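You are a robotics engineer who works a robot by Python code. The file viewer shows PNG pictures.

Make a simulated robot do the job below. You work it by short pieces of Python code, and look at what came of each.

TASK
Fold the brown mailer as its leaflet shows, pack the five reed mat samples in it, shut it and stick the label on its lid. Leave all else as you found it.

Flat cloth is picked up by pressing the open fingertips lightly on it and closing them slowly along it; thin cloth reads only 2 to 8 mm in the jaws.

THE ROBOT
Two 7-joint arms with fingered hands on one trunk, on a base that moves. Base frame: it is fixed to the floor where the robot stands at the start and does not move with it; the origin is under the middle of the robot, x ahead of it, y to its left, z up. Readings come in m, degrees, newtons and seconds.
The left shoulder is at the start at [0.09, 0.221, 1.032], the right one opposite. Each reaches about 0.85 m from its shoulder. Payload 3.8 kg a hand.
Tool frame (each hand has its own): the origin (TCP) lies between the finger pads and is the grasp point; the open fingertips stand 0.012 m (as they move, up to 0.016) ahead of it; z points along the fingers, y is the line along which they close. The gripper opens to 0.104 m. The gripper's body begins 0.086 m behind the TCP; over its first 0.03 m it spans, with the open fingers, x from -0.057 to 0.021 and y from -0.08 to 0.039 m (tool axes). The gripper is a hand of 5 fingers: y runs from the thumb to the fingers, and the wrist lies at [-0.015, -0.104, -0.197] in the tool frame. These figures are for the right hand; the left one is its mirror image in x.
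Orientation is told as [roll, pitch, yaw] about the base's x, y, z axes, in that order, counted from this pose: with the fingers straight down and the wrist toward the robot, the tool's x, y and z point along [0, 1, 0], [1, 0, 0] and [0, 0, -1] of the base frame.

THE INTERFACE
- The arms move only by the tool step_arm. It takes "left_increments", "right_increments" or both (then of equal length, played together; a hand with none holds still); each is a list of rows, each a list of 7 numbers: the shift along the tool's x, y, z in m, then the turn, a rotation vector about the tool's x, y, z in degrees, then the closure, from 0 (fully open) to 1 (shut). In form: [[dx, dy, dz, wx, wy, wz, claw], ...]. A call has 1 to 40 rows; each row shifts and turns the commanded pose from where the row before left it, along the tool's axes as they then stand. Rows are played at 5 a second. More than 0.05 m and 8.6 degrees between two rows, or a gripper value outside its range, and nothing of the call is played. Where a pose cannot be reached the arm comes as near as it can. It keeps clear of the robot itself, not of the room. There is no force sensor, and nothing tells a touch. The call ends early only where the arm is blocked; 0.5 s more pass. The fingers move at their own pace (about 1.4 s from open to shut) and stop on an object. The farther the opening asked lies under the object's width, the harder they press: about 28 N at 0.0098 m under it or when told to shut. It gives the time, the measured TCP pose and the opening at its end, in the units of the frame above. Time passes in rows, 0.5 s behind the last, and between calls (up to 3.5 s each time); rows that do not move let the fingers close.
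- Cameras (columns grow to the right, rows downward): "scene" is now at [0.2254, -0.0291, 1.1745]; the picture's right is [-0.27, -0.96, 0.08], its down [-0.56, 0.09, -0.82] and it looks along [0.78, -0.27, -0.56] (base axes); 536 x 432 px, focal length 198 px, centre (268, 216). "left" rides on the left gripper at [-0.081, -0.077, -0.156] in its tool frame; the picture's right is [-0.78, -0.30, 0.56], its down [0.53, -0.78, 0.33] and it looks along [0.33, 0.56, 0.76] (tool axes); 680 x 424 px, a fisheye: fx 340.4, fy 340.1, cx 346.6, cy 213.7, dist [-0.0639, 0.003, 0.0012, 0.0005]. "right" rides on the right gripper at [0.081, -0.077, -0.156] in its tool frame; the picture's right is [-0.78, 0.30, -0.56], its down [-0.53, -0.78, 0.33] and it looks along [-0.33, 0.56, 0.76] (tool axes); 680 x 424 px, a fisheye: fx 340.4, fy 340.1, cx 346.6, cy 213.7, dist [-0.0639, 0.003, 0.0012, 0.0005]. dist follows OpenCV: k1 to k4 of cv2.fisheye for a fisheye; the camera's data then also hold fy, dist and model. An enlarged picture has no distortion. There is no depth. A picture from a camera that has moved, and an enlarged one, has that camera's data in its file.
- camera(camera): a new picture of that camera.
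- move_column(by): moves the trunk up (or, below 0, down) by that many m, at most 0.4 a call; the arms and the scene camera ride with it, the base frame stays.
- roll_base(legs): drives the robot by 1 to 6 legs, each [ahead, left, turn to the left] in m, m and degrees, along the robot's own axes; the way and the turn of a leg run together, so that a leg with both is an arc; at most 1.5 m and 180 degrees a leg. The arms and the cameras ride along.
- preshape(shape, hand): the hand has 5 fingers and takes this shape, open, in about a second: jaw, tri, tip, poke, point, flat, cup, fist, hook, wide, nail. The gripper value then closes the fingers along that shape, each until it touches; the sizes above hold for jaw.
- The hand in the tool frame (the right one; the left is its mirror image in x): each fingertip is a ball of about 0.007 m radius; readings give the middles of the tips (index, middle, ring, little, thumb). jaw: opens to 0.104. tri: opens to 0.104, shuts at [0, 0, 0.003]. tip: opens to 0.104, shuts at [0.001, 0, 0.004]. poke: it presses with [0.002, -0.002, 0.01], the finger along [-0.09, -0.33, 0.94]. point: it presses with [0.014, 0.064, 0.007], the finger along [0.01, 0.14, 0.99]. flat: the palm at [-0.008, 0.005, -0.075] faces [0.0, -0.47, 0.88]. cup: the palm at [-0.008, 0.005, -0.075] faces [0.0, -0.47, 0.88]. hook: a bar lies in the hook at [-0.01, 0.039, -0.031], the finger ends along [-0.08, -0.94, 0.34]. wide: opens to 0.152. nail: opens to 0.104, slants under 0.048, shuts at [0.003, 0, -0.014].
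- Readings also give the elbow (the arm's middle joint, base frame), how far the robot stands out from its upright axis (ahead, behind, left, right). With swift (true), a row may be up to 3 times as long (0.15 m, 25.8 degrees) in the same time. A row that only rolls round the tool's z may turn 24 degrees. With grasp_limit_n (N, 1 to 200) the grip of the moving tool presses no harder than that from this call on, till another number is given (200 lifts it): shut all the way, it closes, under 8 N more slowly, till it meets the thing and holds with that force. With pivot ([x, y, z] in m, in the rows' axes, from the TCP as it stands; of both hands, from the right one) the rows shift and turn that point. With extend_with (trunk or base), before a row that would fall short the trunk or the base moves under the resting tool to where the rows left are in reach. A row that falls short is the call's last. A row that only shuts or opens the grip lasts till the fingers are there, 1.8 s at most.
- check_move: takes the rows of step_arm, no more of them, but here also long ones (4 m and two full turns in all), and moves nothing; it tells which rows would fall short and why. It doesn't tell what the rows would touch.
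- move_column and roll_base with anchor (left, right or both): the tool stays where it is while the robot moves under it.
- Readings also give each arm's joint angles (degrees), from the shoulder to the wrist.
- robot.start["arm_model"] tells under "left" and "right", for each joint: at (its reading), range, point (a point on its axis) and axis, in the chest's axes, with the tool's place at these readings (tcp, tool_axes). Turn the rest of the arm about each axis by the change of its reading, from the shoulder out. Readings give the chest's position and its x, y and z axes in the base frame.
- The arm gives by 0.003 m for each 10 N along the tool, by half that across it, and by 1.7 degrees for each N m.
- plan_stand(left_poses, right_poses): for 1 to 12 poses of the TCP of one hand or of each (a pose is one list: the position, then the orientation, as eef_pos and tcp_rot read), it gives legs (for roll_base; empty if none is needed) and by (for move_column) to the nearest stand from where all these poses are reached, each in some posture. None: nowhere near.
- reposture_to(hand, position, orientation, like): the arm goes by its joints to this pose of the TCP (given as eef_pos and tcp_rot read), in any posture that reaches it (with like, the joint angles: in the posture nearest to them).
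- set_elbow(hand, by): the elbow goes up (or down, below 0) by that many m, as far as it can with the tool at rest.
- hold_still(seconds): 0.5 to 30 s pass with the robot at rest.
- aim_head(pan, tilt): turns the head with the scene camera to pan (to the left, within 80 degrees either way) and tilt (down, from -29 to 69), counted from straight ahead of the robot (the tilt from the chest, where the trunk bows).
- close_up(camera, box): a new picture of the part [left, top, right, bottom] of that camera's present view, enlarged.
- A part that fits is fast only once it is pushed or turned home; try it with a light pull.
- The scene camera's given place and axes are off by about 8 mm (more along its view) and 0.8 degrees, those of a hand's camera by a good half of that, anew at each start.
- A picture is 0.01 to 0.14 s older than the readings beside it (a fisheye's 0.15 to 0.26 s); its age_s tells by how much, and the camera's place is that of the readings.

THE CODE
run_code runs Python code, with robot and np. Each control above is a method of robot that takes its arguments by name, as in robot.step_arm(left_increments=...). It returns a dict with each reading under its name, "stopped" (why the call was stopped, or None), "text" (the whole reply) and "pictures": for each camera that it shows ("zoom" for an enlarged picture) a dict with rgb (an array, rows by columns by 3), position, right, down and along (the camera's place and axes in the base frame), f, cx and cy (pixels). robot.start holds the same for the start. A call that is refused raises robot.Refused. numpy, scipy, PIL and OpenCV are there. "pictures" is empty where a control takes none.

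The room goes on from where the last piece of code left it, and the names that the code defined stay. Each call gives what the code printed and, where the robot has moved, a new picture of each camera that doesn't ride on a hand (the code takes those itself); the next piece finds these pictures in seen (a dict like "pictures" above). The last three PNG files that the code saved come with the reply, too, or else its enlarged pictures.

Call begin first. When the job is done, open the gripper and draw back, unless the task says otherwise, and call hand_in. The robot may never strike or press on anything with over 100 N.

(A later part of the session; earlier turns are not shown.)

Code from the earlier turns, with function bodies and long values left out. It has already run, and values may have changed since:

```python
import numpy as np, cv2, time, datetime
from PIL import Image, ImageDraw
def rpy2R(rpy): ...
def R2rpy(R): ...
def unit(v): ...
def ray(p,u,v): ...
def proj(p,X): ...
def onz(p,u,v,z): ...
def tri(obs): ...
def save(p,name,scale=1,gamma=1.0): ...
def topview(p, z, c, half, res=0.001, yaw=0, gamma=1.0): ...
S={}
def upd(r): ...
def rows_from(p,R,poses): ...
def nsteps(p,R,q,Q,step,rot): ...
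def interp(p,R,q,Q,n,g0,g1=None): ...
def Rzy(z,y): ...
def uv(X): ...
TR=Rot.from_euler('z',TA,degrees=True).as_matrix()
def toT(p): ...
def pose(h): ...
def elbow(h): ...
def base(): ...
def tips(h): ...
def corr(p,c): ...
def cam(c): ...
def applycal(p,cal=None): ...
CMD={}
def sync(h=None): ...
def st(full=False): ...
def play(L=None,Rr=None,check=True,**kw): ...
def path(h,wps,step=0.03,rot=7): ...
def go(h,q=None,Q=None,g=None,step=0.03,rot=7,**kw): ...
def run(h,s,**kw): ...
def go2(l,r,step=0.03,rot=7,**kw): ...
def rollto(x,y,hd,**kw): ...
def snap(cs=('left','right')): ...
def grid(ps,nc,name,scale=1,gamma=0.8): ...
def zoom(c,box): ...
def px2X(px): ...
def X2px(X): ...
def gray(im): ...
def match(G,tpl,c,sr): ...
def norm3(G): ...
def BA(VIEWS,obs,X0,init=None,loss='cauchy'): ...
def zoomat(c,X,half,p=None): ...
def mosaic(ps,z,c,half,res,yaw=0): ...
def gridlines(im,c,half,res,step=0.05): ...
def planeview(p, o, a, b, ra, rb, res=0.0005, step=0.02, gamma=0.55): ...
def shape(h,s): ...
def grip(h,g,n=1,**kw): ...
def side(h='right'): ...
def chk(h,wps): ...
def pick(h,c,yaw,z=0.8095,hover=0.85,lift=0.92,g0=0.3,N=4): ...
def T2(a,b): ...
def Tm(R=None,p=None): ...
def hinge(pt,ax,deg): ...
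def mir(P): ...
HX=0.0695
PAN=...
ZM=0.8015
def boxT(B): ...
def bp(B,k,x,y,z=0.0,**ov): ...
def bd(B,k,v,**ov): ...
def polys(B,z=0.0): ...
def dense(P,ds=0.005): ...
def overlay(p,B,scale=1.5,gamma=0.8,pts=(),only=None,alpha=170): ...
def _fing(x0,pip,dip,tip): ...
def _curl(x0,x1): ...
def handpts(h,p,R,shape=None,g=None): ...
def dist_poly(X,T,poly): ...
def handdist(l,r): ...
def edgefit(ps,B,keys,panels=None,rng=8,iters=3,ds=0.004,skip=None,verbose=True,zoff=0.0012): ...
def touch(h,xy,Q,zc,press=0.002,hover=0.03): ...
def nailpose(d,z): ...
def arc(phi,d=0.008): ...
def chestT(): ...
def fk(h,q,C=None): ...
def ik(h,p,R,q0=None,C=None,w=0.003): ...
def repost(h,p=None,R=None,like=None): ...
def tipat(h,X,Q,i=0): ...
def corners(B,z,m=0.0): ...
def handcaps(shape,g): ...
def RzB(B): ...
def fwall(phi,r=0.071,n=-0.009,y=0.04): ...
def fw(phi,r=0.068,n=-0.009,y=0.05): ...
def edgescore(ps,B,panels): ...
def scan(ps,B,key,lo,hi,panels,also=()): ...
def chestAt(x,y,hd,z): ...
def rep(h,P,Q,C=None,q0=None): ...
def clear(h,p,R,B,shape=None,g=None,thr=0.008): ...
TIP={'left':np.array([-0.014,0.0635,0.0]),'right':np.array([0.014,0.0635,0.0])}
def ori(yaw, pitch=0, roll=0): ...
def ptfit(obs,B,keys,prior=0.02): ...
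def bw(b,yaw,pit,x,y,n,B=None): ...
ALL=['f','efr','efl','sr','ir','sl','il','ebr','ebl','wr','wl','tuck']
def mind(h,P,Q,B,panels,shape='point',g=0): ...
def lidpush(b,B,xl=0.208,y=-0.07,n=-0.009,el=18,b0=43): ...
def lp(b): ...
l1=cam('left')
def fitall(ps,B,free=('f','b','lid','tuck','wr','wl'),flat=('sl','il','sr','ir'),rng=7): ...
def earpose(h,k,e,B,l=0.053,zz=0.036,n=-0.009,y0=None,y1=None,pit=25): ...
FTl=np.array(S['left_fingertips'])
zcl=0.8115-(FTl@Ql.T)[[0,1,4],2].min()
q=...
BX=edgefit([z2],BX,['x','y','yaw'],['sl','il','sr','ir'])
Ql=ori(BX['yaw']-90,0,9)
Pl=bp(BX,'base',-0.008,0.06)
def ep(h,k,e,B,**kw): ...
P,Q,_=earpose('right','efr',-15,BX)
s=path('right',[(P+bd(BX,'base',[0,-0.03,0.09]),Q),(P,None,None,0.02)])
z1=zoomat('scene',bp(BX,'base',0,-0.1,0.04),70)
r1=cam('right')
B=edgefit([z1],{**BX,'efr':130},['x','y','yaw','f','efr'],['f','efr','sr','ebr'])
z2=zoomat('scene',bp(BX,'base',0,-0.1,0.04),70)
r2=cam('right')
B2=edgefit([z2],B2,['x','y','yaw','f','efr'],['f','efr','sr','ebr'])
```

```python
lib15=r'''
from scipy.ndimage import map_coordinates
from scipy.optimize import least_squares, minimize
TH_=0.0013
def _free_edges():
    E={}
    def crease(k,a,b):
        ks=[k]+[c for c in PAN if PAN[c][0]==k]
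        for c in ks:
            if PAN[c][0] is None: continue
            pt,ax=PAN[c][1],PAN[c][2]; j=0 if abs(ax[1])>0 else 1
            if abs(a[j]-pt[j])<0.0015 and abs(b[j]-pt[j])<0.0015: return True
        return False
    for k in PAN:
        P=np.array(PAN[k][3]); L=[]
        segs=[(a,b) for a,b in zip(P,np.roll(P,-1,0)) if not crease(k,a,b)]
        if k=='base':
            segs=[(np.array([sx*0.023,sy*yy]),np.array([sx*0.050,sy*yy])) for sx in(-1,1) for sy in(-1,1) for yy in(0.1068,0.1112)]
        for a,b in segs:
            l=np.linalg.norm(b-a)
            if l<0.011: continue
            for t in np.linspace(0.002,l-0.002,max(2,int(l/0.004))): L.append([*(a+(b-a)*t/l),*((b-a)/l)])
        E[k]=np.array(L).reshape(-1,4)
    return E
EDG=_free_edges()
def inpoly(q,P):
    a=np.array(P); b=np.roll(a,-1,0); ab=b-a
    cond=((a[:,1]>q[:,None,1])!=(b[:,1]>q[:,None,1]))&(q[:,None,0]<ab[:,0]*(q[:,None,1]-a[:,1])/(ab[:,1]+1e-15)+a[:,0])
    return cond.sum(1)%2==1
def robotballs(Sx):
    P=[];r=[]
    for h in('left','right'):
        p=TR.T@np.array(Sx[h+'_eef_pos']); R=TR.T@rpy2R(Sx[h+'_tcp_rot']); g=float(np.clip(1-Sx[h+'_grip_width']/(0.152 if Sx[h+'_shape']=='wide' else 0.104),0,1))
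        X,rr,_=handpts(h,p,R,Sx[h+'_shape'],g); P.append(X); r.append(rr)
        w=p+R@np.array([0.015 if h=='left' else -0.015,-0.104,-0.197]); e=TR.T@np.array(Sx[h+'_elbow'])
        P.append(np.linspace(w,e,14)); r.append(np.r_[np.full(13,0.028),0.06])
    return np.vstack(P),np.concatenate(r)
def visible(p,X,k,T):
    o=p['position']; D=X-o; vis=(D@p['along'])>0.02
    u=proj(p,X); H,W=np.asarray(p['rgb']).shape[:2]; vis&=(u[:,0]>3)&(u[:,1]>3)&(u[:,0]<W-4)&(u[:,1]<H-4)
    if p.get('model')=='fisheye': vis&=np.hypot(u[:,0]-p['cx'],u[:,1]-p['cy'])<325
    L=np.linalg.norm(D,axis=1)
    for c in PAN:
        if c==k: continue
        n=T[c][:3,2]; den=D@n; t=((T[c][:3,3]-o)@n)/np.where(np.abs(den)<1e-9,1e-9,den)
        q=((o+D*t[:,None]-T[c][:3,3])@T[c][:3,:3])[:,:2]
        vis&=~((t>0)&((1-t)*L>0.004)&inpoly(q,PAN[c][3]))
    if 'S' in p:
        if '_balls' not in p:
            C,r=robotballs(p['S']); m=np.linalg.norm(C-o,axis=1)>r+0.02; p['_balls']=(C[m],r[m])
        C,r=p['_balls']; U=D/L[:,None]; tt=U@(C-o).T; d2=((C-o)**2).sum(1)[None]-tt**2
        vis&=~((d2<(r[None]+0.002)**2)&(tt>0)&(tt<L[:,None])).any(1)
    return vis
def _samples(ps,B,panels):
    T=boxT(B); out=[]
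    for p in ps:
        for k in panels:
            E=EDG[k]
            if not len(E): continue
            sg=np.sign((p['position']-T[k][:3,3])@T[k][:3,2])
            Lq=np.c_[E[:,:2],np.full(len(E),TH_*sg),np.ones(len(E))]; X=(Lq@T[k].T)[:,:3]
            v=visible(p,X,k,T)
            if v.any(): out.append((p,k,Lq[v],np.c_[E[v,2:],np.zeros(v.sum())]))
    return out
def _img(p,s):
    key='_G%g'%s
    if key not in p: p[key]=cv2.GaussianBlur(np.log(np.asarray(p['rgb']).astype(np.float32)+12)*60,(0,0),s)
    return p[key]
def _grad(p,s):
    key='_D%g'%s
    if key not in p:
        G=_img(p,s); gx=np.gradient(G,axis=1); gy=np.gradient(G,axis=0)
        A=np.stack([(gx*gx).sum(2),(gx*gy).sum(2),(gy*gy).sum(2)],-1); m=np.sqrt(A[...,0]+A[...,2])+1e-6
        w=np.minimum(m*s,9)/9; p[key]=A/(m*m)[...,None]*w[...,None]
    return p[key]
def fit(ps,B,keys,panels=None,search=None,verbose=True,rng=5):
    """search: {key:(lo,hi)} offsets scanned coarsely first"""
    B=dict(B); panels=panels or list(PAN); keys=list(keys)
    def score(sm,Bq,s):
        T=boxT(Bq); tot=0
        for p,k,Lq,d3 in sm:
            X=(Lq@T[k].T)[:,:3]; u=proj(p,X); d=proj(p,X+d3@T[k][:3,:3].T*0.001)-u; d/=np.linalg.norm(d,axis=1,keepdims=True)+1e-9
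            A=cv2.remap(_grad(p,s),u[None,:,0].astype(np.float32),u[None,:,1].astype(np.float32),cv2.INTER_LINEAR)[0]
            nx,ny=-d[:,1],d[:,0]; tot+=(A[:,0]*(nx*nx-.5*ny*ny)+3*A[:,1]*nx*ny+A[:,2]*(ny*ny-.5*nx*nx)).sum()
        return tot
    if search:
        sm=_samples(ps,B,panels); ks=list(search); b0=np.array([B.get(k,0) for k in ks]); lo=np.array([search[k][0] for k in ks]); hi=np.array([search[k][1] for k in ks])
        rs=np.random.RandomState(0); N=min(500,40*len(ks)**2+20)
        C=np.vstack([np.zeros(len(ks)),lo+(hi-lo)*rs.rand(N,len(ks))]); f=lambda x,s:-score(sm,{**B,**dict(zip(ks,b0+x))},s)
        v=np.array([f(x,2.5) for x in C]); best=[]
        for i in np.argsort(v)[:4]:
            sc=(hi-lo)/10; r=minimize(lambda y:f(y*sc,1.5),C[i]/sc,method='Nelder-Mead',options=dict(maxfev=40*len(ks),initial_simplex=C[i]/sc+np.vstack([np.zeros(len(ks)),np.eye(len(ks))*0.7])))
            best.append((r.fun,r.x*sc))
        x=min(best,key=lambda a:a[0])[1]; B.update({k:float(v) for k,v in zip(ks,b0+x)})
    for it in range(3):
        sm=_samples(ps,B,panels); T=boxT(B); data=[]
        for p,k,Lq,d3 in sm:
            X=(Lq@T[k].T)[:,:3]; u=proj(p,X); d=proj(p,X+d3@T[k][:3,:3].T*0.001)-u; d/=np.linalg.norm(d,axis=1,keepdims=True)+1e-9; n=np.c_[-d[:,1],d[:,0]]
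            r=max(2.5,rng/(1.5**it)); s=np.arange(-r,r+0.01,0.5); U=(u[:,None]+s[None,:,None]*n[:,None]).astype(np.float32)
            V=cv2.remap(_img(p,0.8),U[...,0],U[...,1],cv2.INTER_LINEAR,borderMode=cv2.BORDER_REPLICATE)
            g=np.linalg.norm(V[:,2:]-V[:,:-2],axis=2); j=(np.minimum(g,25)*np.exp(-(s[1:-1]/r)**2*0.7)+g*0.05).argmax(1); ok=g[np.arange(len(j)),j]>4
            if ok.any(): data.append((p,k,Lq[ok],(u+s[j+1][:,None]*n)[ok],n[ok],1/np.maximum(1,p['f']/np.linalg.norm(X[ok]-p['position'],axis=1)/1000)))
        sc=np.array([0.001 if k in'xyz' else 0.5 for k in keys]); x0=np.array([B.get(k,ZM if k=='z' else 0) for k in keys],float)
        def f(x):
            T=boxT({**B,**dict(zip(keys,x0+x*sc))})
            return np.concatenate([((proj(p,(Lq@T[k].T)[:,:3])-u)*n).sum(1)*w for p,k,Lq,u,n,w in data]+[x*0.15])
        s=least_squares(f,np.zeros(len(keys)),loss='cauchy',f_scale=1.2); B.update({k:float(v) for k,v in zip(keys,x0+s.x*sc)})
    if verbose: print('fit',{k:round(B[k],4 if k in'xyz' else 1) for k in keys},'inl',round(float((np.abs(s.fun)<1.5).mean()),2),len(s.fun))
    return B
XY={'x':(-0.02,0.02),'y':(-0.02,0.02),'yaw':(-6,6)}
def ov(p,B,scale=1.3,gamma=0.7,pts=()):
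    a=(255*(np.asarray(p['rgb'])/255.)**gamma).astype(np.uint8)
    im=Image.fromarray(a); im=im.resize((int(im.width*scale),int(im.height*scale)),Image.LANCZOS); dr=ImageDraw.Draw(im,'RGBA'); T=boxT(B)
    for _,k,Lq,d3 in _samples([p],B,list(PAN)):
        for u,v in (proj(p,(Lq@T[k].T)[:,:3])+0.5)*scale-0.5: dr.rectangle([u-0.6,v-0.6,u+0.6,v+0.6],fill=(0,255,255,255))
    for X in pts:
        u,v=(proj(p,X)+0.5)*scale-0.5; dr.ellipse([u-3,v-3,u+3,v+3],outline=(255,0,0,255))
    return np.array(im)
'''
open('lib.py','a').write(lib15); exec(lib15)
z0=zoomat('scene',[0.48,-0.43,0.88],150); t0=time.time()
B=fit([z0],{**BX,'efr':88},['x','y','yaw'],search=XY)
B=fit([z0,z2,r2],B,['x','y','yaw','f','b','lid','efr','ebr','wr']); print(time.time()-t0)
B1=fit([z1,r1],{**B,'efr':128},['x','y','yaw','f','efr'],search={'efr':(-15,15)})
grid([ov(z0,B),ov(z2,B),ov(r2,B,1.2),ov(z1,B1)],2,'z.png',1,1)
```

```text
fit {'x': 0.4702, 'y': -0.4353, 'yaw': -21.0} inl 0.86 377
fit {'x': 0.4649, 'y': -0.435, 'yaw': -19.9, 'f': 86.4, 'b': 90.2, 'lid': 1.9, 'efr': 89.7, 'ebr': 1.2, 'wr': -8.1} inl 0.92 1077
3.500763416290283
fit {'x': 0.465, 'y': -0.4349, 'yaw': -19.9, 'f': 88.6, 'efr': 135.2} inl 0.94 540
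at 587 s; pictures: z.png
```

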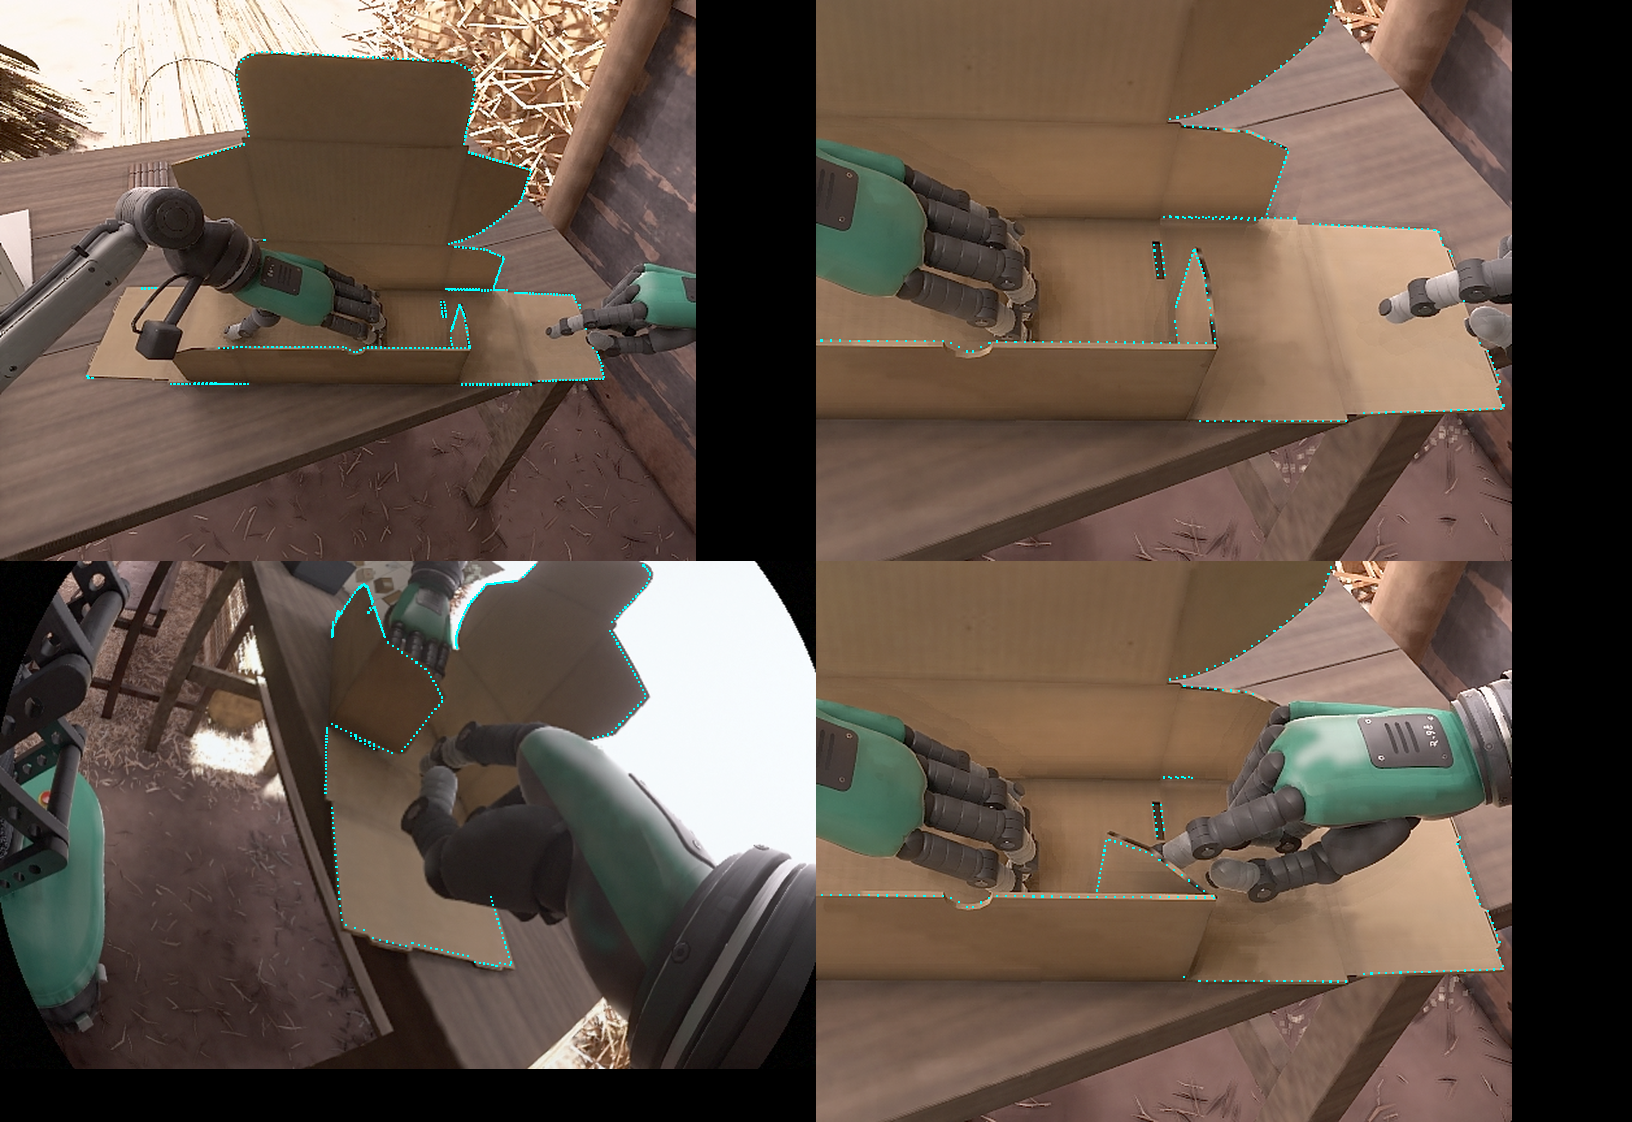

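```python
BX={**B,'f':87.5}
go('left',CMD['left'][0]+[0,0,-0.003]); st()
kw=dict(y0=108,y1=83)
for e in(-15,0,30,60,90,110,135):
    P,Q,Bq=earpose('right','ebr',e,BX,**kw); print(e,clear('right',P,Q,Bq,'point',0))
P,Q,_=earpose('right','ebr',-15,BX,**kw)
s=path('right',[(CMD['right'][0]+bd(BX,'base',[0.03,-0.02,0.01]),),(P+bd(BX,'base',[0,-0.05,0.01]),Q),(P,None,None,0.02)]); print([clear('right',a,b,BX,'point',0) for a,b,_ in s])
run('right',s); sync('right')
run('right',[ep('right','ebr',e,BX,**kw) for e in np.arange(-10,110.1,6)])
z1=zoomat('scene',bp(BX,'base',0,-0.1,0.04),80); r1=cam('right')
B1=fit([z1,r1],{**BX,'ebr':110},['x','y','yaw','f','b','ebr','efr'],search={'ebr':(-15,15),'yaw':(-3,3),'x':(-0.01,0.01)})
grid([ov(z1,B1),ov(r1,B1,1.2)],2,'z.png',1,1); st()
```

```text
left: p=[ 0.4756 -0.3762  0.7937] rpy=[   9.1   -0.4 -112.9] w=0.1515 wide elb=[ 0.296 -0.019  0.947] q=[58.3, 15.5, -58.5, 85.5, 76.3, -74.4, -62.4] err=[-1.1  0.4  3.9]mm 0.4deg
right: p=[ 0.3346 -0.6758  0.8332] rpy=[  0.1 -25.2  55.6] w=0.0962 point elb=[-0.052 -0.701  0.932] q=[-27.1, 35.0, 46.0, 111.9, 109.3, -82.0, -74.5] err=[0.6 0.1 1.4]mm 0.3deg
base [ 0.0103 -0.2914  0.    ] chest [ 0.0276 -0.2935  1.1322] t 587.1
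-15 {}
0 {'ebr': (0, (14, 64, 0))}
30 {'ebr': (0, (14, 64, 0))}
60 {'ebr': (0, (14, 64, 0))}
90 {'ebr': (0, (14, 64, 0))}
110 {'ebr': (0, (14, 64, 0))}
135 {'wr': (-2, (-44, 28, -80)), 'ebr': (0, (14, 64, 0))}
[{}, {}, {}, {}, {}, {}, {}, {}, {}, {}]
fit {'x': 0.4639, 'y': -0.434, 'yaw': -20.7, 'f': 85.3, 'b': 90.1, 'ebr': 104.8, 'efr': 89.2} inl 0.98 570
left: p=[ 0.4757 -0.3767  0.7939] rpy=[   9.1   -0.6 -113. ] w=0.1519 wide elb=[ 0.298 -0.021  0.947] q=[58.3, 15.5, -58.5, 85.3, 76.5, -74.4, -62.8] err=[-0.9 -0.1  4.1]mm 0.6deg
right: p=[ 0.4365 -0.5962  0.8092] rpy=[ -0.2 -25.2  68.1] w=0.0962 point elb=[ 0.052 -0.754  0.955] q=[-4.5, 53.7, 10.9, 100.6, 114.1, -69.3, -77.5] err=[ 0.2  0.1 -1.3]mm 0.4deg
base [ 0.0103 -0.2914  0.    ] chest [ 0.0283 -0.2935  1.132 ] t 595.0
at 595 s; pictures: scene, z.png
```

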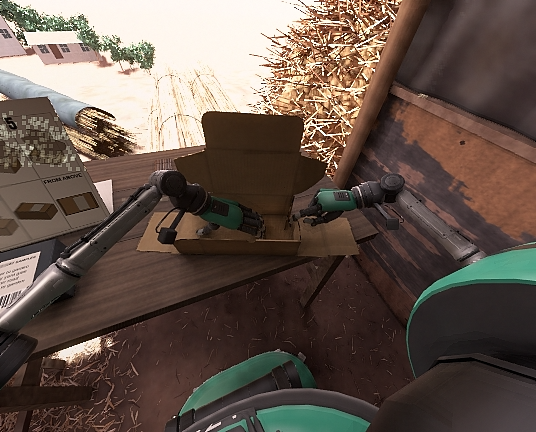

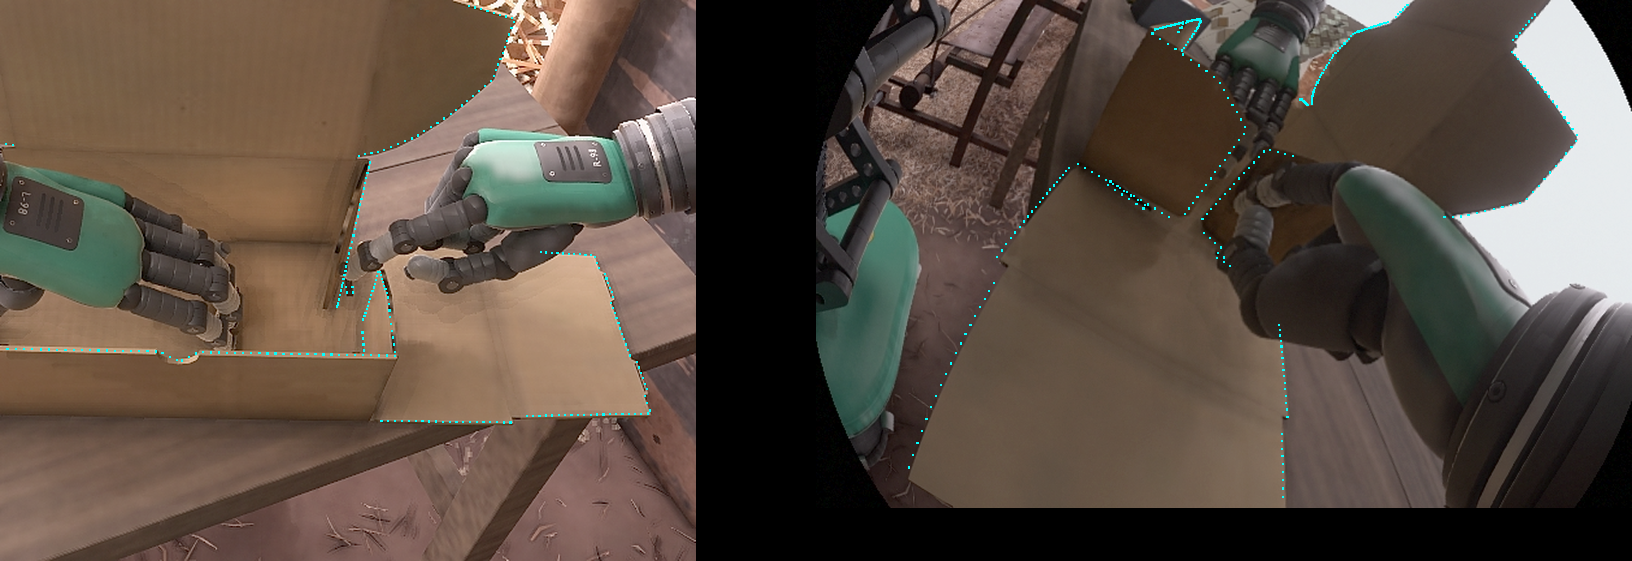

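```python
BX={**B1}
kw=dict(y0=108,y1=80)
run('right',[ep('right','ebr',e,BX,**kw) for e in[112,118,124,129,133,136]])
z1=zoomat('scene',bp(BX,'base',0,-0.1,0.04),80); r1=cam('right')
B1=fit([z1,r1],{**BX,'ebr':134},['x','y','yaw','f','b','ebr','efr'],search={'ebr':(-15,15)})
run('right',[ep('right','ebr',e,BX,**kw) for e in np.arange(130,75,-7)])
go('right',CMD['right'][0]+bd(BX,'base',[0,-0.08,0.03]),step=0.02)
z2=zoomat('scene',bp(BX,'base',0,-0.1,0.04),80); r2=cam('right')
B2=fit([z2,r2],{**B1,'ebr':90},['x','y','yaw','f','b','ebr','efr','lid'],search={'ebr':(-15,15)})
grid([ov(z1,B1),ov(r1,B1,1.2),ov(z2,B2),ov(r2,B2,1.2)],2,'z.png',1,1)
```

```text
fit {'x': 0.4658, 'y': -0.4341, 'yaw': -21.1, 'f': 82.9, 'b': 88.9, 'ebr': 134.4, 'efr': 88.8} inl 0.96 504
fit {'x': 0.4632, 'y': -0.4337, 'yaw': -20.7, 'f': 84.2, 'b': 85.9, 'ebr': 88.3, 'efr': 89.8, 'lid': 0.7} inl 0.94 732
at 600 s; pictures: scene, z.png
```

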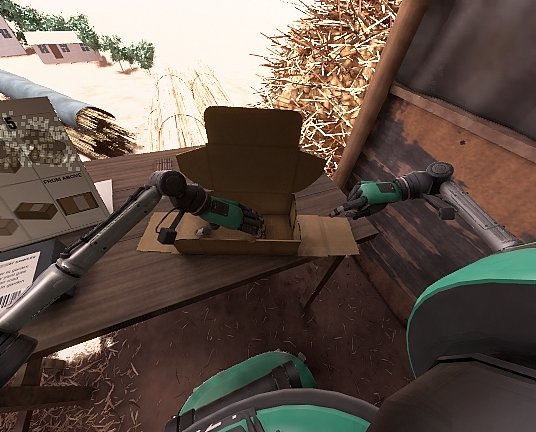

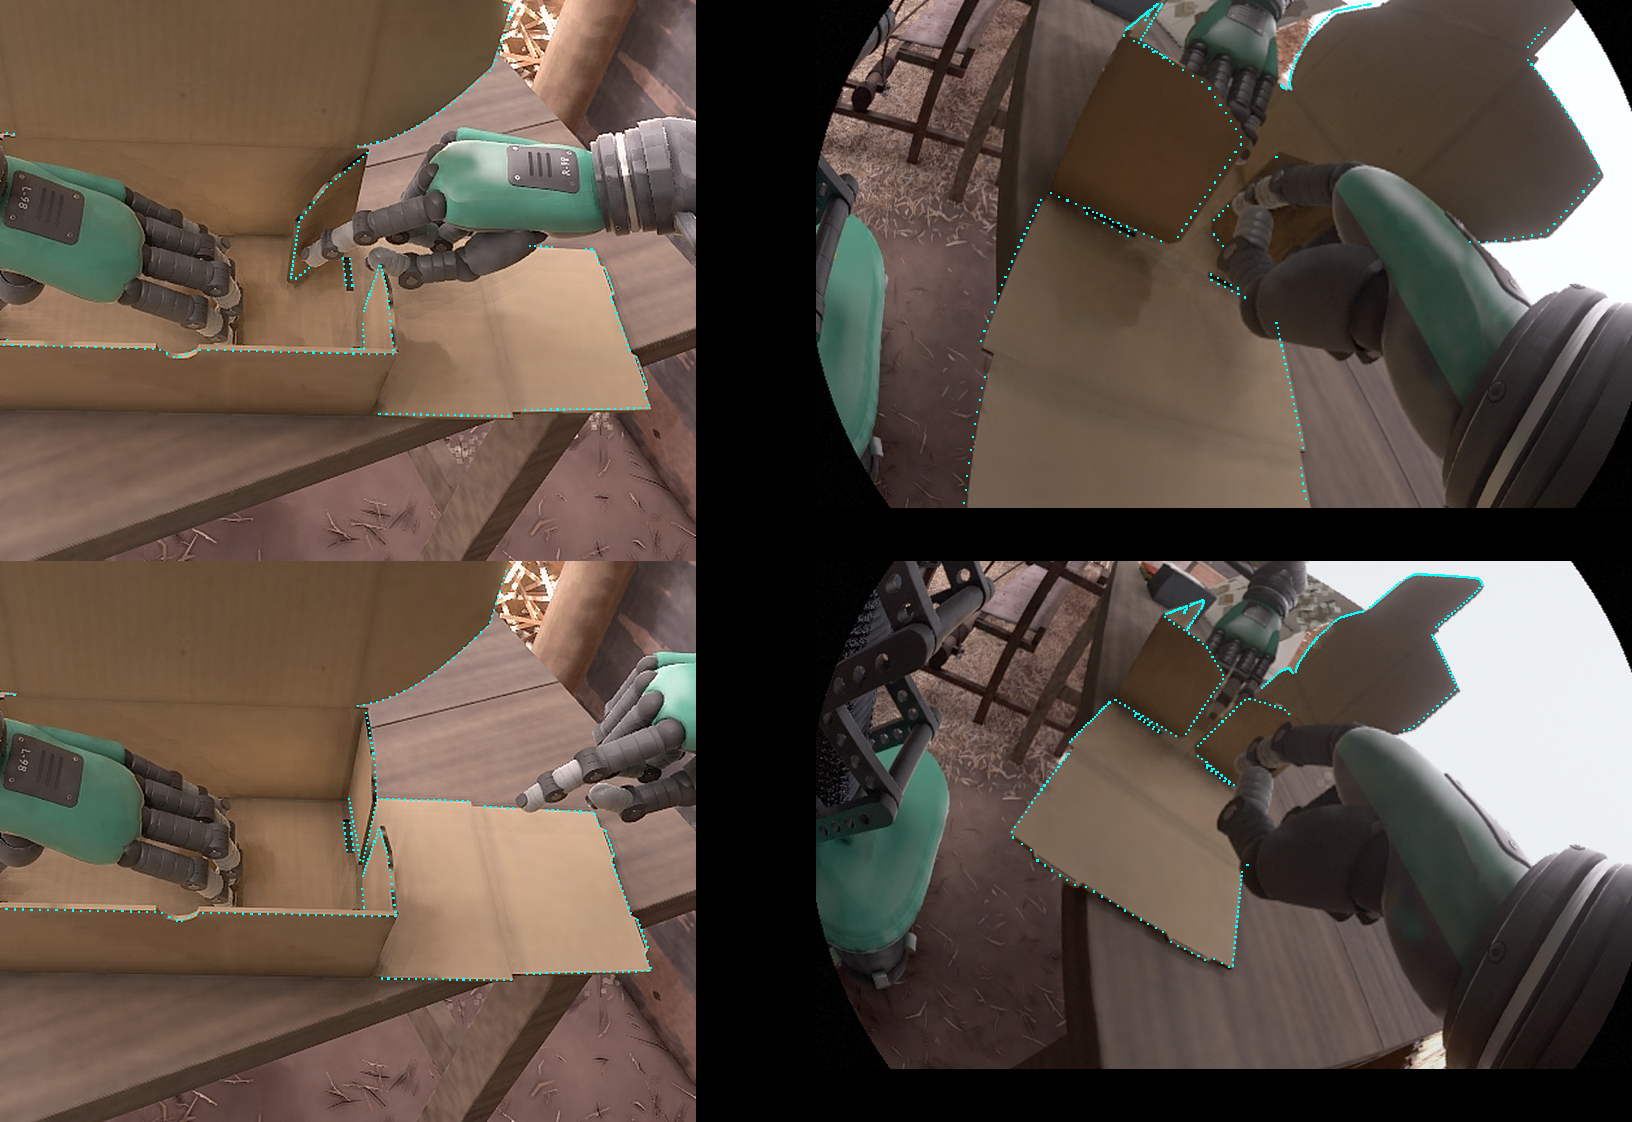

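```python
BX=B2
def endview(h,B,sy,half=150):
    z=zoomat(h,bp(B,'base',0,sy*0.113,0.04),half)
    return planeview(z,bp(B,'base',0,sy*0.1143,0),bd(B,'base',[1,0,0]),np.array([0,0,-1.]),(-0.10,0.10),(-0.11,0.02),res=0.00016,step=0.01,gamma=0.6),z
go('right',CMD['right'][0]+bd(BX,'base',[0.07,-0.03,-0.01]),ori(BX['yaw']+92,25)); upd(robot.hold_still(seconds=0.5))
a,z=endview('right',BX,-1,110); save(a,'z.png')
```

```text
at 602 s; pictures: scene, z.png
```

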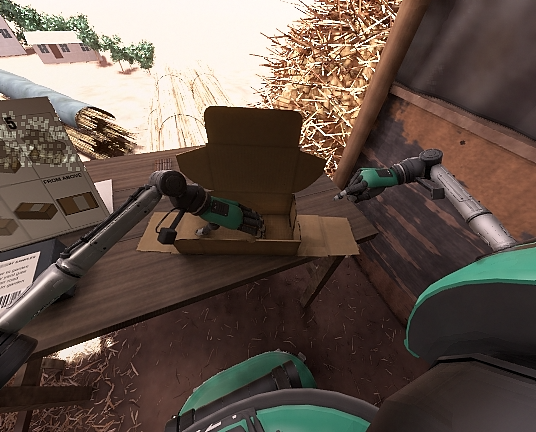

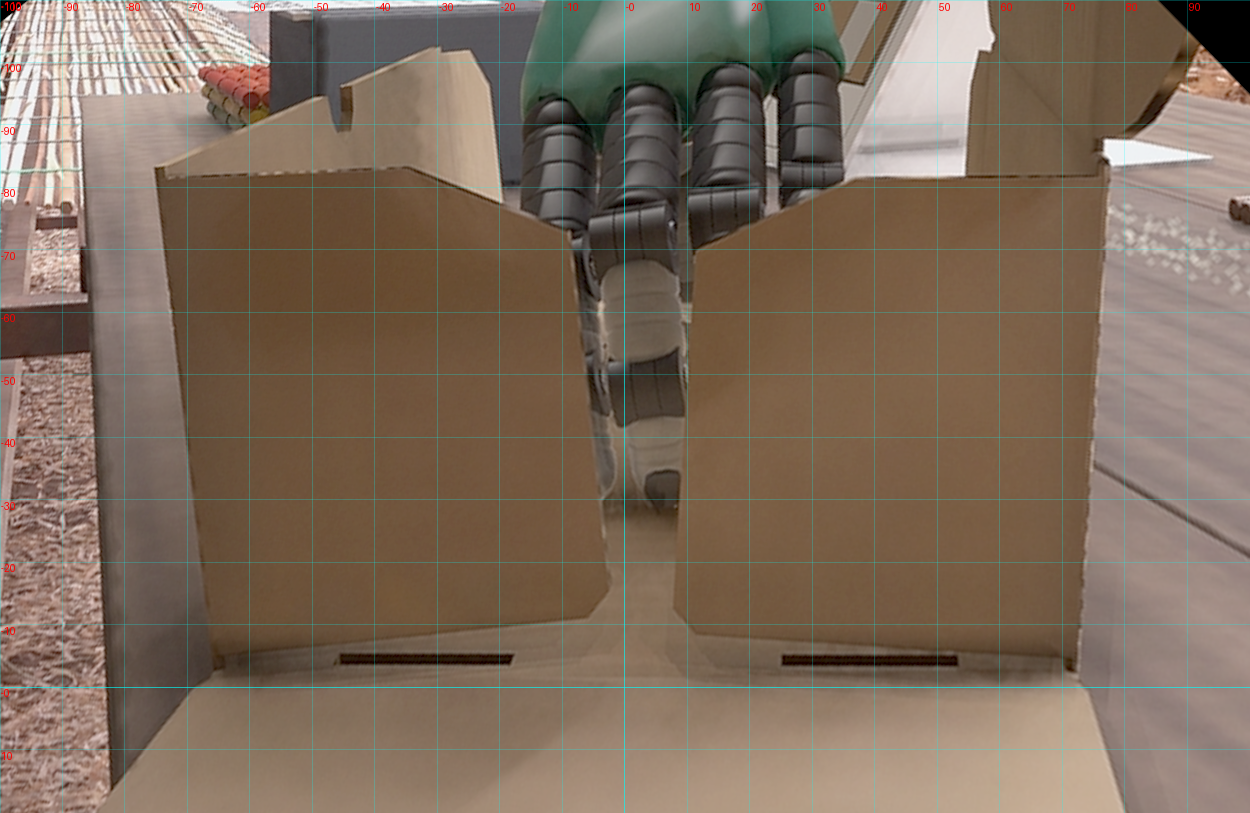

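```python
lib16=r'''
def look(B,keys=('x','y','yaw'),search=XY,half=150,cams=(),panels=None,show='z.png',dz=0.07):
    z=zoomat('scene',[B['x'],B['y'],0.8+dz],half); ps=[z]+[cam(c) for c in cams]
    B=fit(ps,B,keys,panels,search)
    if show: grid([ov(p,B,1.3 if p is z else 1.15) for p in ps],min(2,len(ps)),show,1,1)
    return B
def carry(B,Bt,lag=7,h='left',y=0.0,N=20,roll=-25):
    Q=ori(B['yaw'],0,roll); P=bp(B,'f',-0.128,y)
    print('clear',clear(h,P,Q,B,'jaw',0.6),clear(h,P+[0,0,0.07],Q,B,'jaw',0.6))
    go(h,P+[0,0,0.07],Q,0.6); sync(h); go(h,P,Q,step=0.015)
    grip(h,1.0,grasp_limit_n=N); upd(robot.hold_still(seconds=0.5))
    d=np.sign(Bt['yaw']-B['yaw'])*lag if abs(Bt['yaw']-B['yaw'])>2 else 0
    P2=bp(Bt,'f',-0.128,y)
    go(h,P+[0,0,0.002]); go(h,P2+[0,0,0.002],ori(Bt['yaw']+d,0,roll),step=0.008,rot=3); go(h,P2,ori(Bt['yaw'],0,roll),step=0.008,rot=4)
    grip(h,0.6); go(h,P2+[0,0,0.07],step=0.02)
'''
open('lib.py','a').write(lib16); exec(lib16)
go('left',CMD['left'][0]+[0,0,0.02],step=0.008); sync('left'); go('left',CMD['left'][0]+bd(BX,'base',[-0.02,0,0.12]),step=0.02)
go('left',[0.40,-0.30,0.97],ori(-60,0,0)); shape('left','jaw')
go('right',[0.46,-0.74,0.98],ori(60,15))
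BX=look(BX,('x','y','yaw','f','b'))
Bt={**BX,'x':0.462,'y':-0.49,'yaw':19}
carry(BX,Bt)
go('left',[0.38,-0.22,0.96],ori(-30,10)); st()
upd(robot.aim_head(pan=-25,tilt=42))
BX=look(Bt,('x','y','yaw','f','b','efr','ebr','lid'),{'x':(-0.02,0.02),'y':(-0.02,0.02),'yaw':(-10,6)},cams=('left',))
```

```text
fit {'x': 0.4641, 'y': -0.4335, 'yaw': -20.9, 'f': 84.5, 'b': 85.5} inl 0.99 555
clear {} {}
CHECK: left hand would fall short: row 8, 9, 10 (row 8: joint 4 at its end (1 is at the shoulder); short by 0.027 m and 5.0 degrees; the last pose is in reach with the trunk moved by 0.1 m; with extend_with the robot looks for a place from which the rows are in reach)
left fingertips at the last pose, as now bent (base frame): [[0.466, 0.022, 0.96], [0.465, 0.039, 0.96], [0.463, 0.056, 0.964], [0.462, 0.071, 0.977], [0.409, 0.025, 0.951]]
Traceback (most recent call last):
  File "code98", line 25, in <module>
    go('left',[0.38,-0.22,0.96],ori(-30,10)); st()
    ~~^^^^^^^^^^^^^^^^^^^^^^^^^^^^^^^^^^^^^^
RuntimeError: not reachable
at 623 s; pictures: scene, z.png
```

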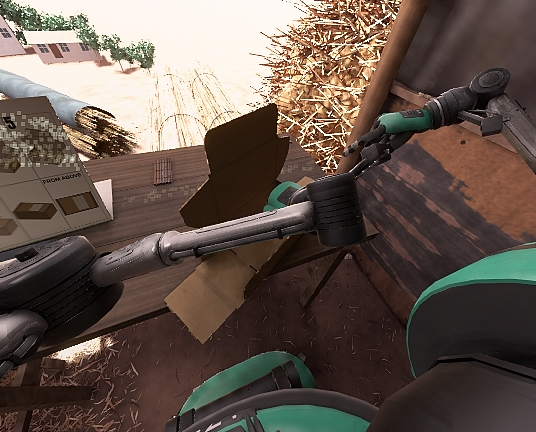

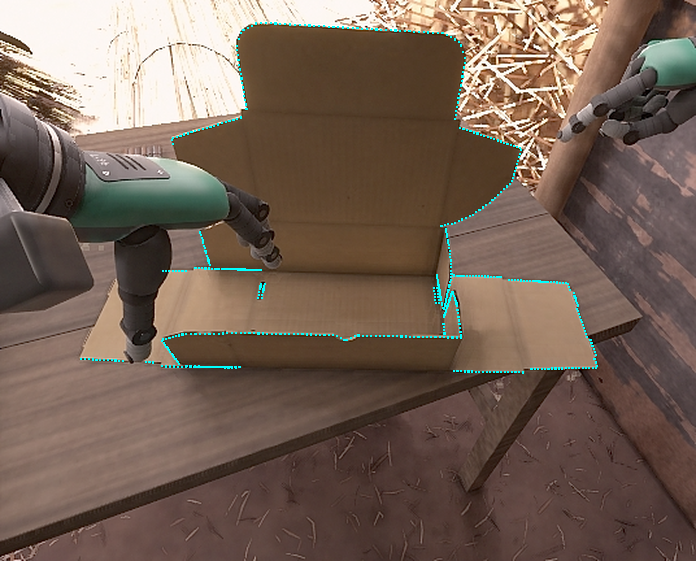

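```python
import inspect
go('left',[0.46,-0.22,0.98],ori(-20,10))
st()
BX=look({**BX,'x':0.462,'y':-0.49,'yaw':19},keys=('x','y','yaw','f','b','lid'),half=190)
print(BX)
```

```text
left: p=[ 0.4601 -0.2189  0.9799] rpy=[ -0.1 -10.2 -20.2] w=0.0415 jaw elb=[0.252 0.155 1.096] q=[87.4, 56.7, -71.2, 137.6, 51.1, -76.3, 61.1] err=[ 0.1  1.1 -0.1]mm 0.3deg
right: p=[ 0.4596 -0.7363  0.9801] rpy=[ -0.2 -15.   59.8] w=0.0 point elb=[ 0.086 -0.801  1.058] q=[4.4, 74.7, 23.5, 87.9, 120.8, -84.2, -63.6] err=[-0.4  3.7  0.1]mm 0.3deg
base [ 0.0103 -0.2914  0.    ] chest [ 0.0299 -0.2941  1.13  ] t 625.4
fit {'x': 0.445, 'y': -0.4798, 'yaw': 28.8, 'f': 90.1, 'b': 82.4, 'lid': 1.1} inl 0.98 659
{'x': 0.44501486854197886, 'y': -0.47983457097632504, 'yaw': 28.830144282890462, 'f': 90.07818091109141, 'b': 82.41829593876203, 'lid': 1.0701410782276664, 'wr': -8.134667816533321, 'ebr': 88.26811261678219, 'tuck': 0, 'wl': 0, 'ebl': 0, 'efr': 89.78580488001195}
at 625 s; pictures: scene, z.png
```

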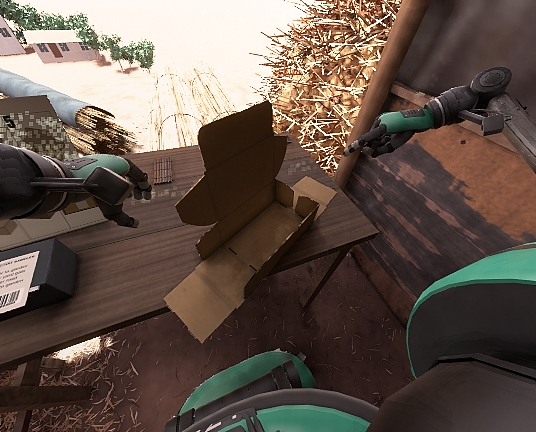

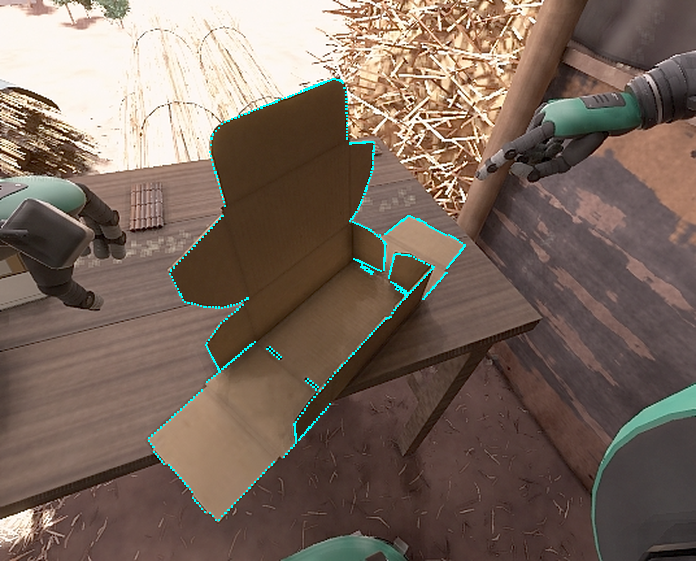

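```python
B=dict(BX)
for cy in(-0.02,-0.04,-0.06):
  for rl in(-9,0,9):
    Q=ori(B['yaw']+90,0,rl); P=bp(B,'base',-0.008,cy); P[2]=0.799 if rl else 0.7957
    print(cy,rl,clear('right',P,Q,B,'wide',0), bd(B,'base',[1,0,0])@Q[:,2])
Qh=ori(B['yaw']+90,0,9); Ph=bp(B,'base',-0.008,-0.06); Ph[2]=0.799
rep('right',Ph,Qh)
for k,kw in(('efl',{}),('ebl',dict(y0=108,y1=80))):
    for e in(-10,0,45,90,135):
        P,Q,Bq=earpose('left',k,e,B,**kw); print(k,e,clear('left',P,Q,Bq,'point',0),round(handdist((P,Q,'point',0),(Ph,Qh,'wide',0)),3)); rep('left',P,Q)
```

```text
-0.02 -9 {'base': (-3, (6, 84, -10)), 'efr': (0, (0, -85, -10)), 'sr': (5, (0, -85, -10)), 'table': (0, (6, 84, -10))} 0.1564344650402309
-0.02 0 {'base': (-6, (-11, 84, -8)), 'efr': (0, (0, -85, -10)), 'sr': (4, (0, -85, -10)), 'table': (-3, (-11, 84, -8))} 0.0
-0.02 9 {'base': (-4, (-11, 84, -8)), 'lid': (2, (-15, -104, -197)), 'wr': (1, (-15, -104, -197)), 'efr': (0, (0, -85, -10)), 'sr': (5, (0, -85, -10)), 'table': (-1, (-11, 84, -8))} -0.1564344650402309
-0.04 -9 {'base': (-3, (6, 84, -10)), 'efr': (-9, (0, -75, -30)), 'sr': (-2, (0, -85, -10)), 'table': (0, (6, 84, -10))} 0.1564344650402309
-0.04 0 {'base': (-6, (-11, 84, -8)), 'ebr': (6, (0, -79, -26)), 'efr': (-9, (0, -75, -30)), 'sr': (-5, (0, -85, -10)), 'table': (-3, (-11, 84, -8))} 0.0
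-0.04 9 {'base': (-4, (-11, 84, -8)), 'wr': (4, (-15, -104, -197)), 'ebr': (1, (0, -75, -30)), 'efr': (-8, (0, -75, -30)), 'sr': (-2, (0, -85, -10)), 'table': (-1, (-11, 84, -8))} -0.1564344650402309
-0.06 -9 {'base': (-3, (6, 84, -10)), 'efr': (-15, (0, -54, -52)), 'sr': (-2, (0, -85, -10)), 'table': (0, (6, 84, -10))} 0.1564344650402309
-0.06 0 {'base': (-6, (-11, 84, -8)), 'ebr': (4, (0, -54, -52)), 'efr': (-15, (0, -54, -52)), 'sr': (-5, (0, -85, -10)), 'table': (-3, (-11, 84, -8))} 0.0
-0.06 9 {'base': (-4, (-11, 84, -8)), 'wr': (7, (-15, -104, -197)), 'ebr': (-4, (0, -54, -52)), 'efr': (-9, (0, -54, -52)), 'sr': (-2, (0, -85, -10)), 'table': (-1, (-11, 84, -8))} -0.1564344650402309
right [ 0.467 -0.536  0.799] [ 65  49 -61  80 105 -98 -89]  0.0 elb [ 0.25 -0.72  1.02] wr [ 0.56 -0.61  0.99]
efl -10 {} 0.146
left [ 0.249 -0.335  0.811] [-27  27 -55 144 -46 -45  32] ERR 0.009 elb [-0.08  0.04  0.9 ] wr [ 0.1  -0.23  0.94]
efl 0 {'efl': (1, (-14, 64, 0))} 0.144
left [ 0.256 -0.329  0.811] [-29  26 -52 144 -44 -42  29] ERR 0.012 elb [-0.09  0.03  0.9 ] wr [ 0.11 -0.23  0.93]
efl 45 {'efl': (0, (-14, 64, 0))} 0.123
left [ 0.304 -0.311  0.811] [ -9  39 -43 144  -5 -42  20] ERR 0.012 elb [0.01 0.09 0.89] wr [ 0.19 -0.18  0.93]
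efl 90 {'efl': (0, (-14, 64, 0))} 0.084
left [ 0.35  -0.326  0.811] [  9  42 -45 138  21 -42   8]  0.0 elb [0.09 0.11 0.89] wr [ 0.26 -0.17  0.95]
efl 135 {'efl': (0, (-14, 64, 0))} 0.051
left [ 0.373 -0.362  0.811] [ 24  37 -51 128  40 -42  -5]  0.0 elb [0.15 0.09 0.89] wr [ 0.31 -0.19  0.95]
ebl -10 {} 0.136
left [ 0.45  -0.233  0.808] [ 19  35 -21 110  87 -64 -56]  0.0 elb [0.14 0.09 0.89] wr [ 0.43 -0.06  0.94]
ebl 0 {'ebl': (-1, (-14, 65, -14))} 0.136
left [ 0.441 -0.235  0.809] [ 19  38 -22 112  88 -61 -55]  0.0 elb [0.14 0.1  0.89] wr [ 0.42 -0.06  0.94]
ebl 45 {'ebl': (0, (-14, 64, 0))} 0.121
left [ 0.401 -0.263  0.814] [ 15  48 -31 127  74 -43 -35]  0.0 elb [0.11 0.13 0.92] wr [ 0.35 -0.09  0.95]
ebl 90 {'ebl': (0, (-14, 64, 0))} 0.084
left [ 0.389 -0.306  0.817] [ 19  47 -43 132  43 -39  -3]  0.0 elb [0.13 0.13 0.91] wr [ 0.31 -0.14  0.95]
ebl 135 {'wl': (-3, (44, 28, -80)), 'ebl': (0, (-14, 64, 0))} 0.047
left [ 0.407 -0.34   0.816] [ 18  34 -45 130  22 -46  10]  0.0 elb [0.13 0.07 0.88] wr [ 0.31 -0.19  0.95]
at 625 s; pictures: none, as the robot has not moved
```

```python
Qh=ori(B['yaw']+90,0,-9); Ph=bp(B,'base',-0.008,-0.035); Ph[2]=0.8025+0.008
print(clear('right',Ph,Qh,B,'jaw',0))
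for bx,by in((-0.04,-0.15),(-0.02,-0.2)):
    C=chestAt(bx,by,0,1.15); print('base',bx,by)
    rep('right',Ph,Qh,C)
    for k,kw in(('efl',{}),('ebl',dict(y0=108,y1=80))):
        for e in(-10,45,135):
            P,Q,Bq=earpose('left',k,e,B,**kw); print(k,e,round(handdist((P,Q,'point',0),(Ph,Qh,'jaw',0)),3),end=' '); rep('left',P,Q,C)
    Q=ori(B['yaw']-90,27)
    for X in(bp(B,'base',-0.02,0.27,0),bp(B,'base',-0.0,0.117,0.15),bp(B,'base',0,0.113,0.04)): rep('left',X,Q,C)
print(S['chest position'],[k for k in S])
```

```text
{'base': (-3, (6, 59, 3)), 'table': (0, (6, 59, 3))}
base -0.04 -0.15
right [ 0.455 -0.514  0.81 ] [  56   55  -46   65  103  -97 -118]  0.0 elb [ 0.16 -0.6   1.04] wr [ 0.49 -0.61  1.01]
efl -10 0.143 left [ 0.249 -0.335  0.811] [ 17   9 -79 118 -35 -69  50]  0.0 elb [0.06 0.09 0.86] wr [ 0.11 -0.23  0.95]
efl 45 0.117 left [ 0.304 -0.311  0.811] [ 15  14 -63 120 -13 -53  28]  0.0 elb [0.06 0.12 0.86] wr [ 0.19 -0.18  0.95]
efl 135 0.043 left [ 0.373 -0.362  0.811] [ 36   9 -61  99  32 -42  -3]  0.0 elb [0.16 0.09 0.89] wr [ 0.31 -0.19  0.95]
ebl -10 0.139 left [ 0.45  -0.233  0.808] [ 36  17 -40  90  74 -56 -51]  0.0 elb [0.17 0.14 0.9 ] wr [ 0.43 -0.06  0.94]
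ebl 45 0.118 left [ 0.401 -0.263  0.814] [ 35  23 -52 105  55 -43 -22]  0.0 elb [0.15 0.17 0.9 ] wr [ 0.35 -0.09  0.95]
ebl 135 0.043 left [ 0.407 -0.34   0.816] [ 32   8 -58 101  12 -46  15]  0.0 elb [0.15 0.09 0.88] wr [ 0.31 -0.19  0.95]
left [ 0.297 -0.253  0.802] [ 15  30 -54 125  22 -39   2]  0.0 elb [0.06 0.2  0.88] wr [ 0.22 -0.09  0.93]
left [ 0.389 -0.377  0.952] [ 56   8 -63 107  30 -55  21]  0.0 elb [0.24 0.08 0.96] wr [ 0.31 -0.21  1.08]
left [ 0.391 -0.381  0.842] [ 38   5 -61  98  24 -43   7]  0.0 elb [0.17 0.07 0.9 ] wr [ 0.32 -0.21  0.97]
base -0.02 -0.2
right [ 0.455 -0.514  0.81 ] [  48   56  -40   79  102  -93 -109]  0.0 elb [ 0.16 -0.65  1.02] wr [ 0.49 -0.61  1.01]
efl -10 0.143 left [ 0.249 -0.335  0.811] [ 10  18 -77 128 -38 -66  48]  0.0 elb [0.05 0.09 0.86] wr [ 0.11 -0.23  0.95]
efl 45 0.117 left [ 0.304 -0.311  0.811] [  8  22 -58 129 -12 -51  25]  0.0 elb [0.04 0.11 0.86] wr [ 0.19 -0.18  0.95]
efl 135 0.043 left [ 0.373 -0.362  0.811] [ 31  18 -58 110  33 -43  -4]  0.0 elb [0.16 0.09 0.89] wr [ 0.31 -0.19  0.95]
ebl -10 0.139 left [ 0.45  -0.233  0.808] [ 31  25 -36  98  79 -57 -52]  0.0 elb [0.16 0.13 0.9 ] wr [ 0.43 -0.06  0.94]
ebl 45 0.118 left [ 0.401 -0.263  0.814] [ 29  33 -48 113  60 -42 -25]  0.0 elb [0.14 0.16 0.91] wr [ 0.35 -0.09  0.95]
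ebl 135 0.043 left [ 0.407 -0.34   0.816] [ 26  16 -54 112  14 -47  12]  0.0 elb [0.14 0.08 0.88] wr [ 0.31 -0.19  0.95]
left [ 0.297 -0.253  0.802] [  9  41 -50 132  26 -34   0]  0.0 elb [0.05 0.2  0.91] wr [ 0.22 -0.09  0.93]
left [ 0.389 -0.377  0.952] [ 50  16 -60 118  31 -57  19]  0.0 elb [0.23 0.08 0.94] wr [ 0.31 -0.21  1.08]
left [ 0.391 -0.381  0.842] [ 32  14 -57 109  25 -45   4]  0.0 elb [0.16 0.07 0.89] wr [ 0.32 -0.21  0.97]
[0.1877, -0.2284, 1.13] ['stopped', 'time_s', 'left_eef_pos', 'left_tcp_rot', 'left_grip_width', 'left_shape', 'left_fingertips', 'left_joint angles', 'left_elbow', 'right_eef_pos', 'right_tcp_rot', 'right_grip_width', 'right_shape', 'right_fingertips', 'right_joint angles', 'right_elbow', 'trunk travel left (down, up)', 'robot x, y, heading', 'stands out', 'chest position', 'chest axes', 'head pan, tilt', "left joints allow a turn about the tool's z of", "right joints allow a turn about the tool's z of", 'right hand out of reach, approached as far as the arm can']
at 625 s; pictures: none, as the robot has not moved
```

```python
rollto(0.005,-0.2,0); rollto(-0.02,-0.2,0)
upd(robot.aim_head(pan=-32,tilt=40)); sync()
shape('left','point'); shape('right','jaw'); sync(); st()
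BX=look(BX,keys=('x','y','yaw','f','b','lid','wl','wr','tuck'),half=170,cams=('left','right'))
```

```text
left: p=[ 0.4305 -0.1238  0.9791] rpy=[ -0.2 -10.2 -20. ] w=0.0001 point elb=[0.222 0.251 1.094] q=[87.4, 56.6, -71.2, 137.5, 51.0, -76.5, 61.3] err=[0. 0. 0.]mm 0.0deg
right: p=[ 0.4314 -0.6404  0.9794] rpy=[ -0.2 -15.   59.9] w=0.0972 jaw elb=[ 0.059 -0.703  1.058] q=[4.5, 74.8, 23.5, 87.9, 120.8, -84.2, -63.6] err=[0. 0. 0.]mm 0.0deg
base [-0.0193 -0.1981  0.    ] chest [ 0.0006 -0.1987  1.1297] t 632.2
fit {'x': 0.4453, 'y': -0.4796, 'yaw': 28.9, 'f': 90.2, 'b': 83.2, 'lid': 1.1, 'wl': -3.1, 'wr': -9.0, 'tuck': -1.7} inl 0.96 1445
at 633 s; pictures: scene, z.png
```

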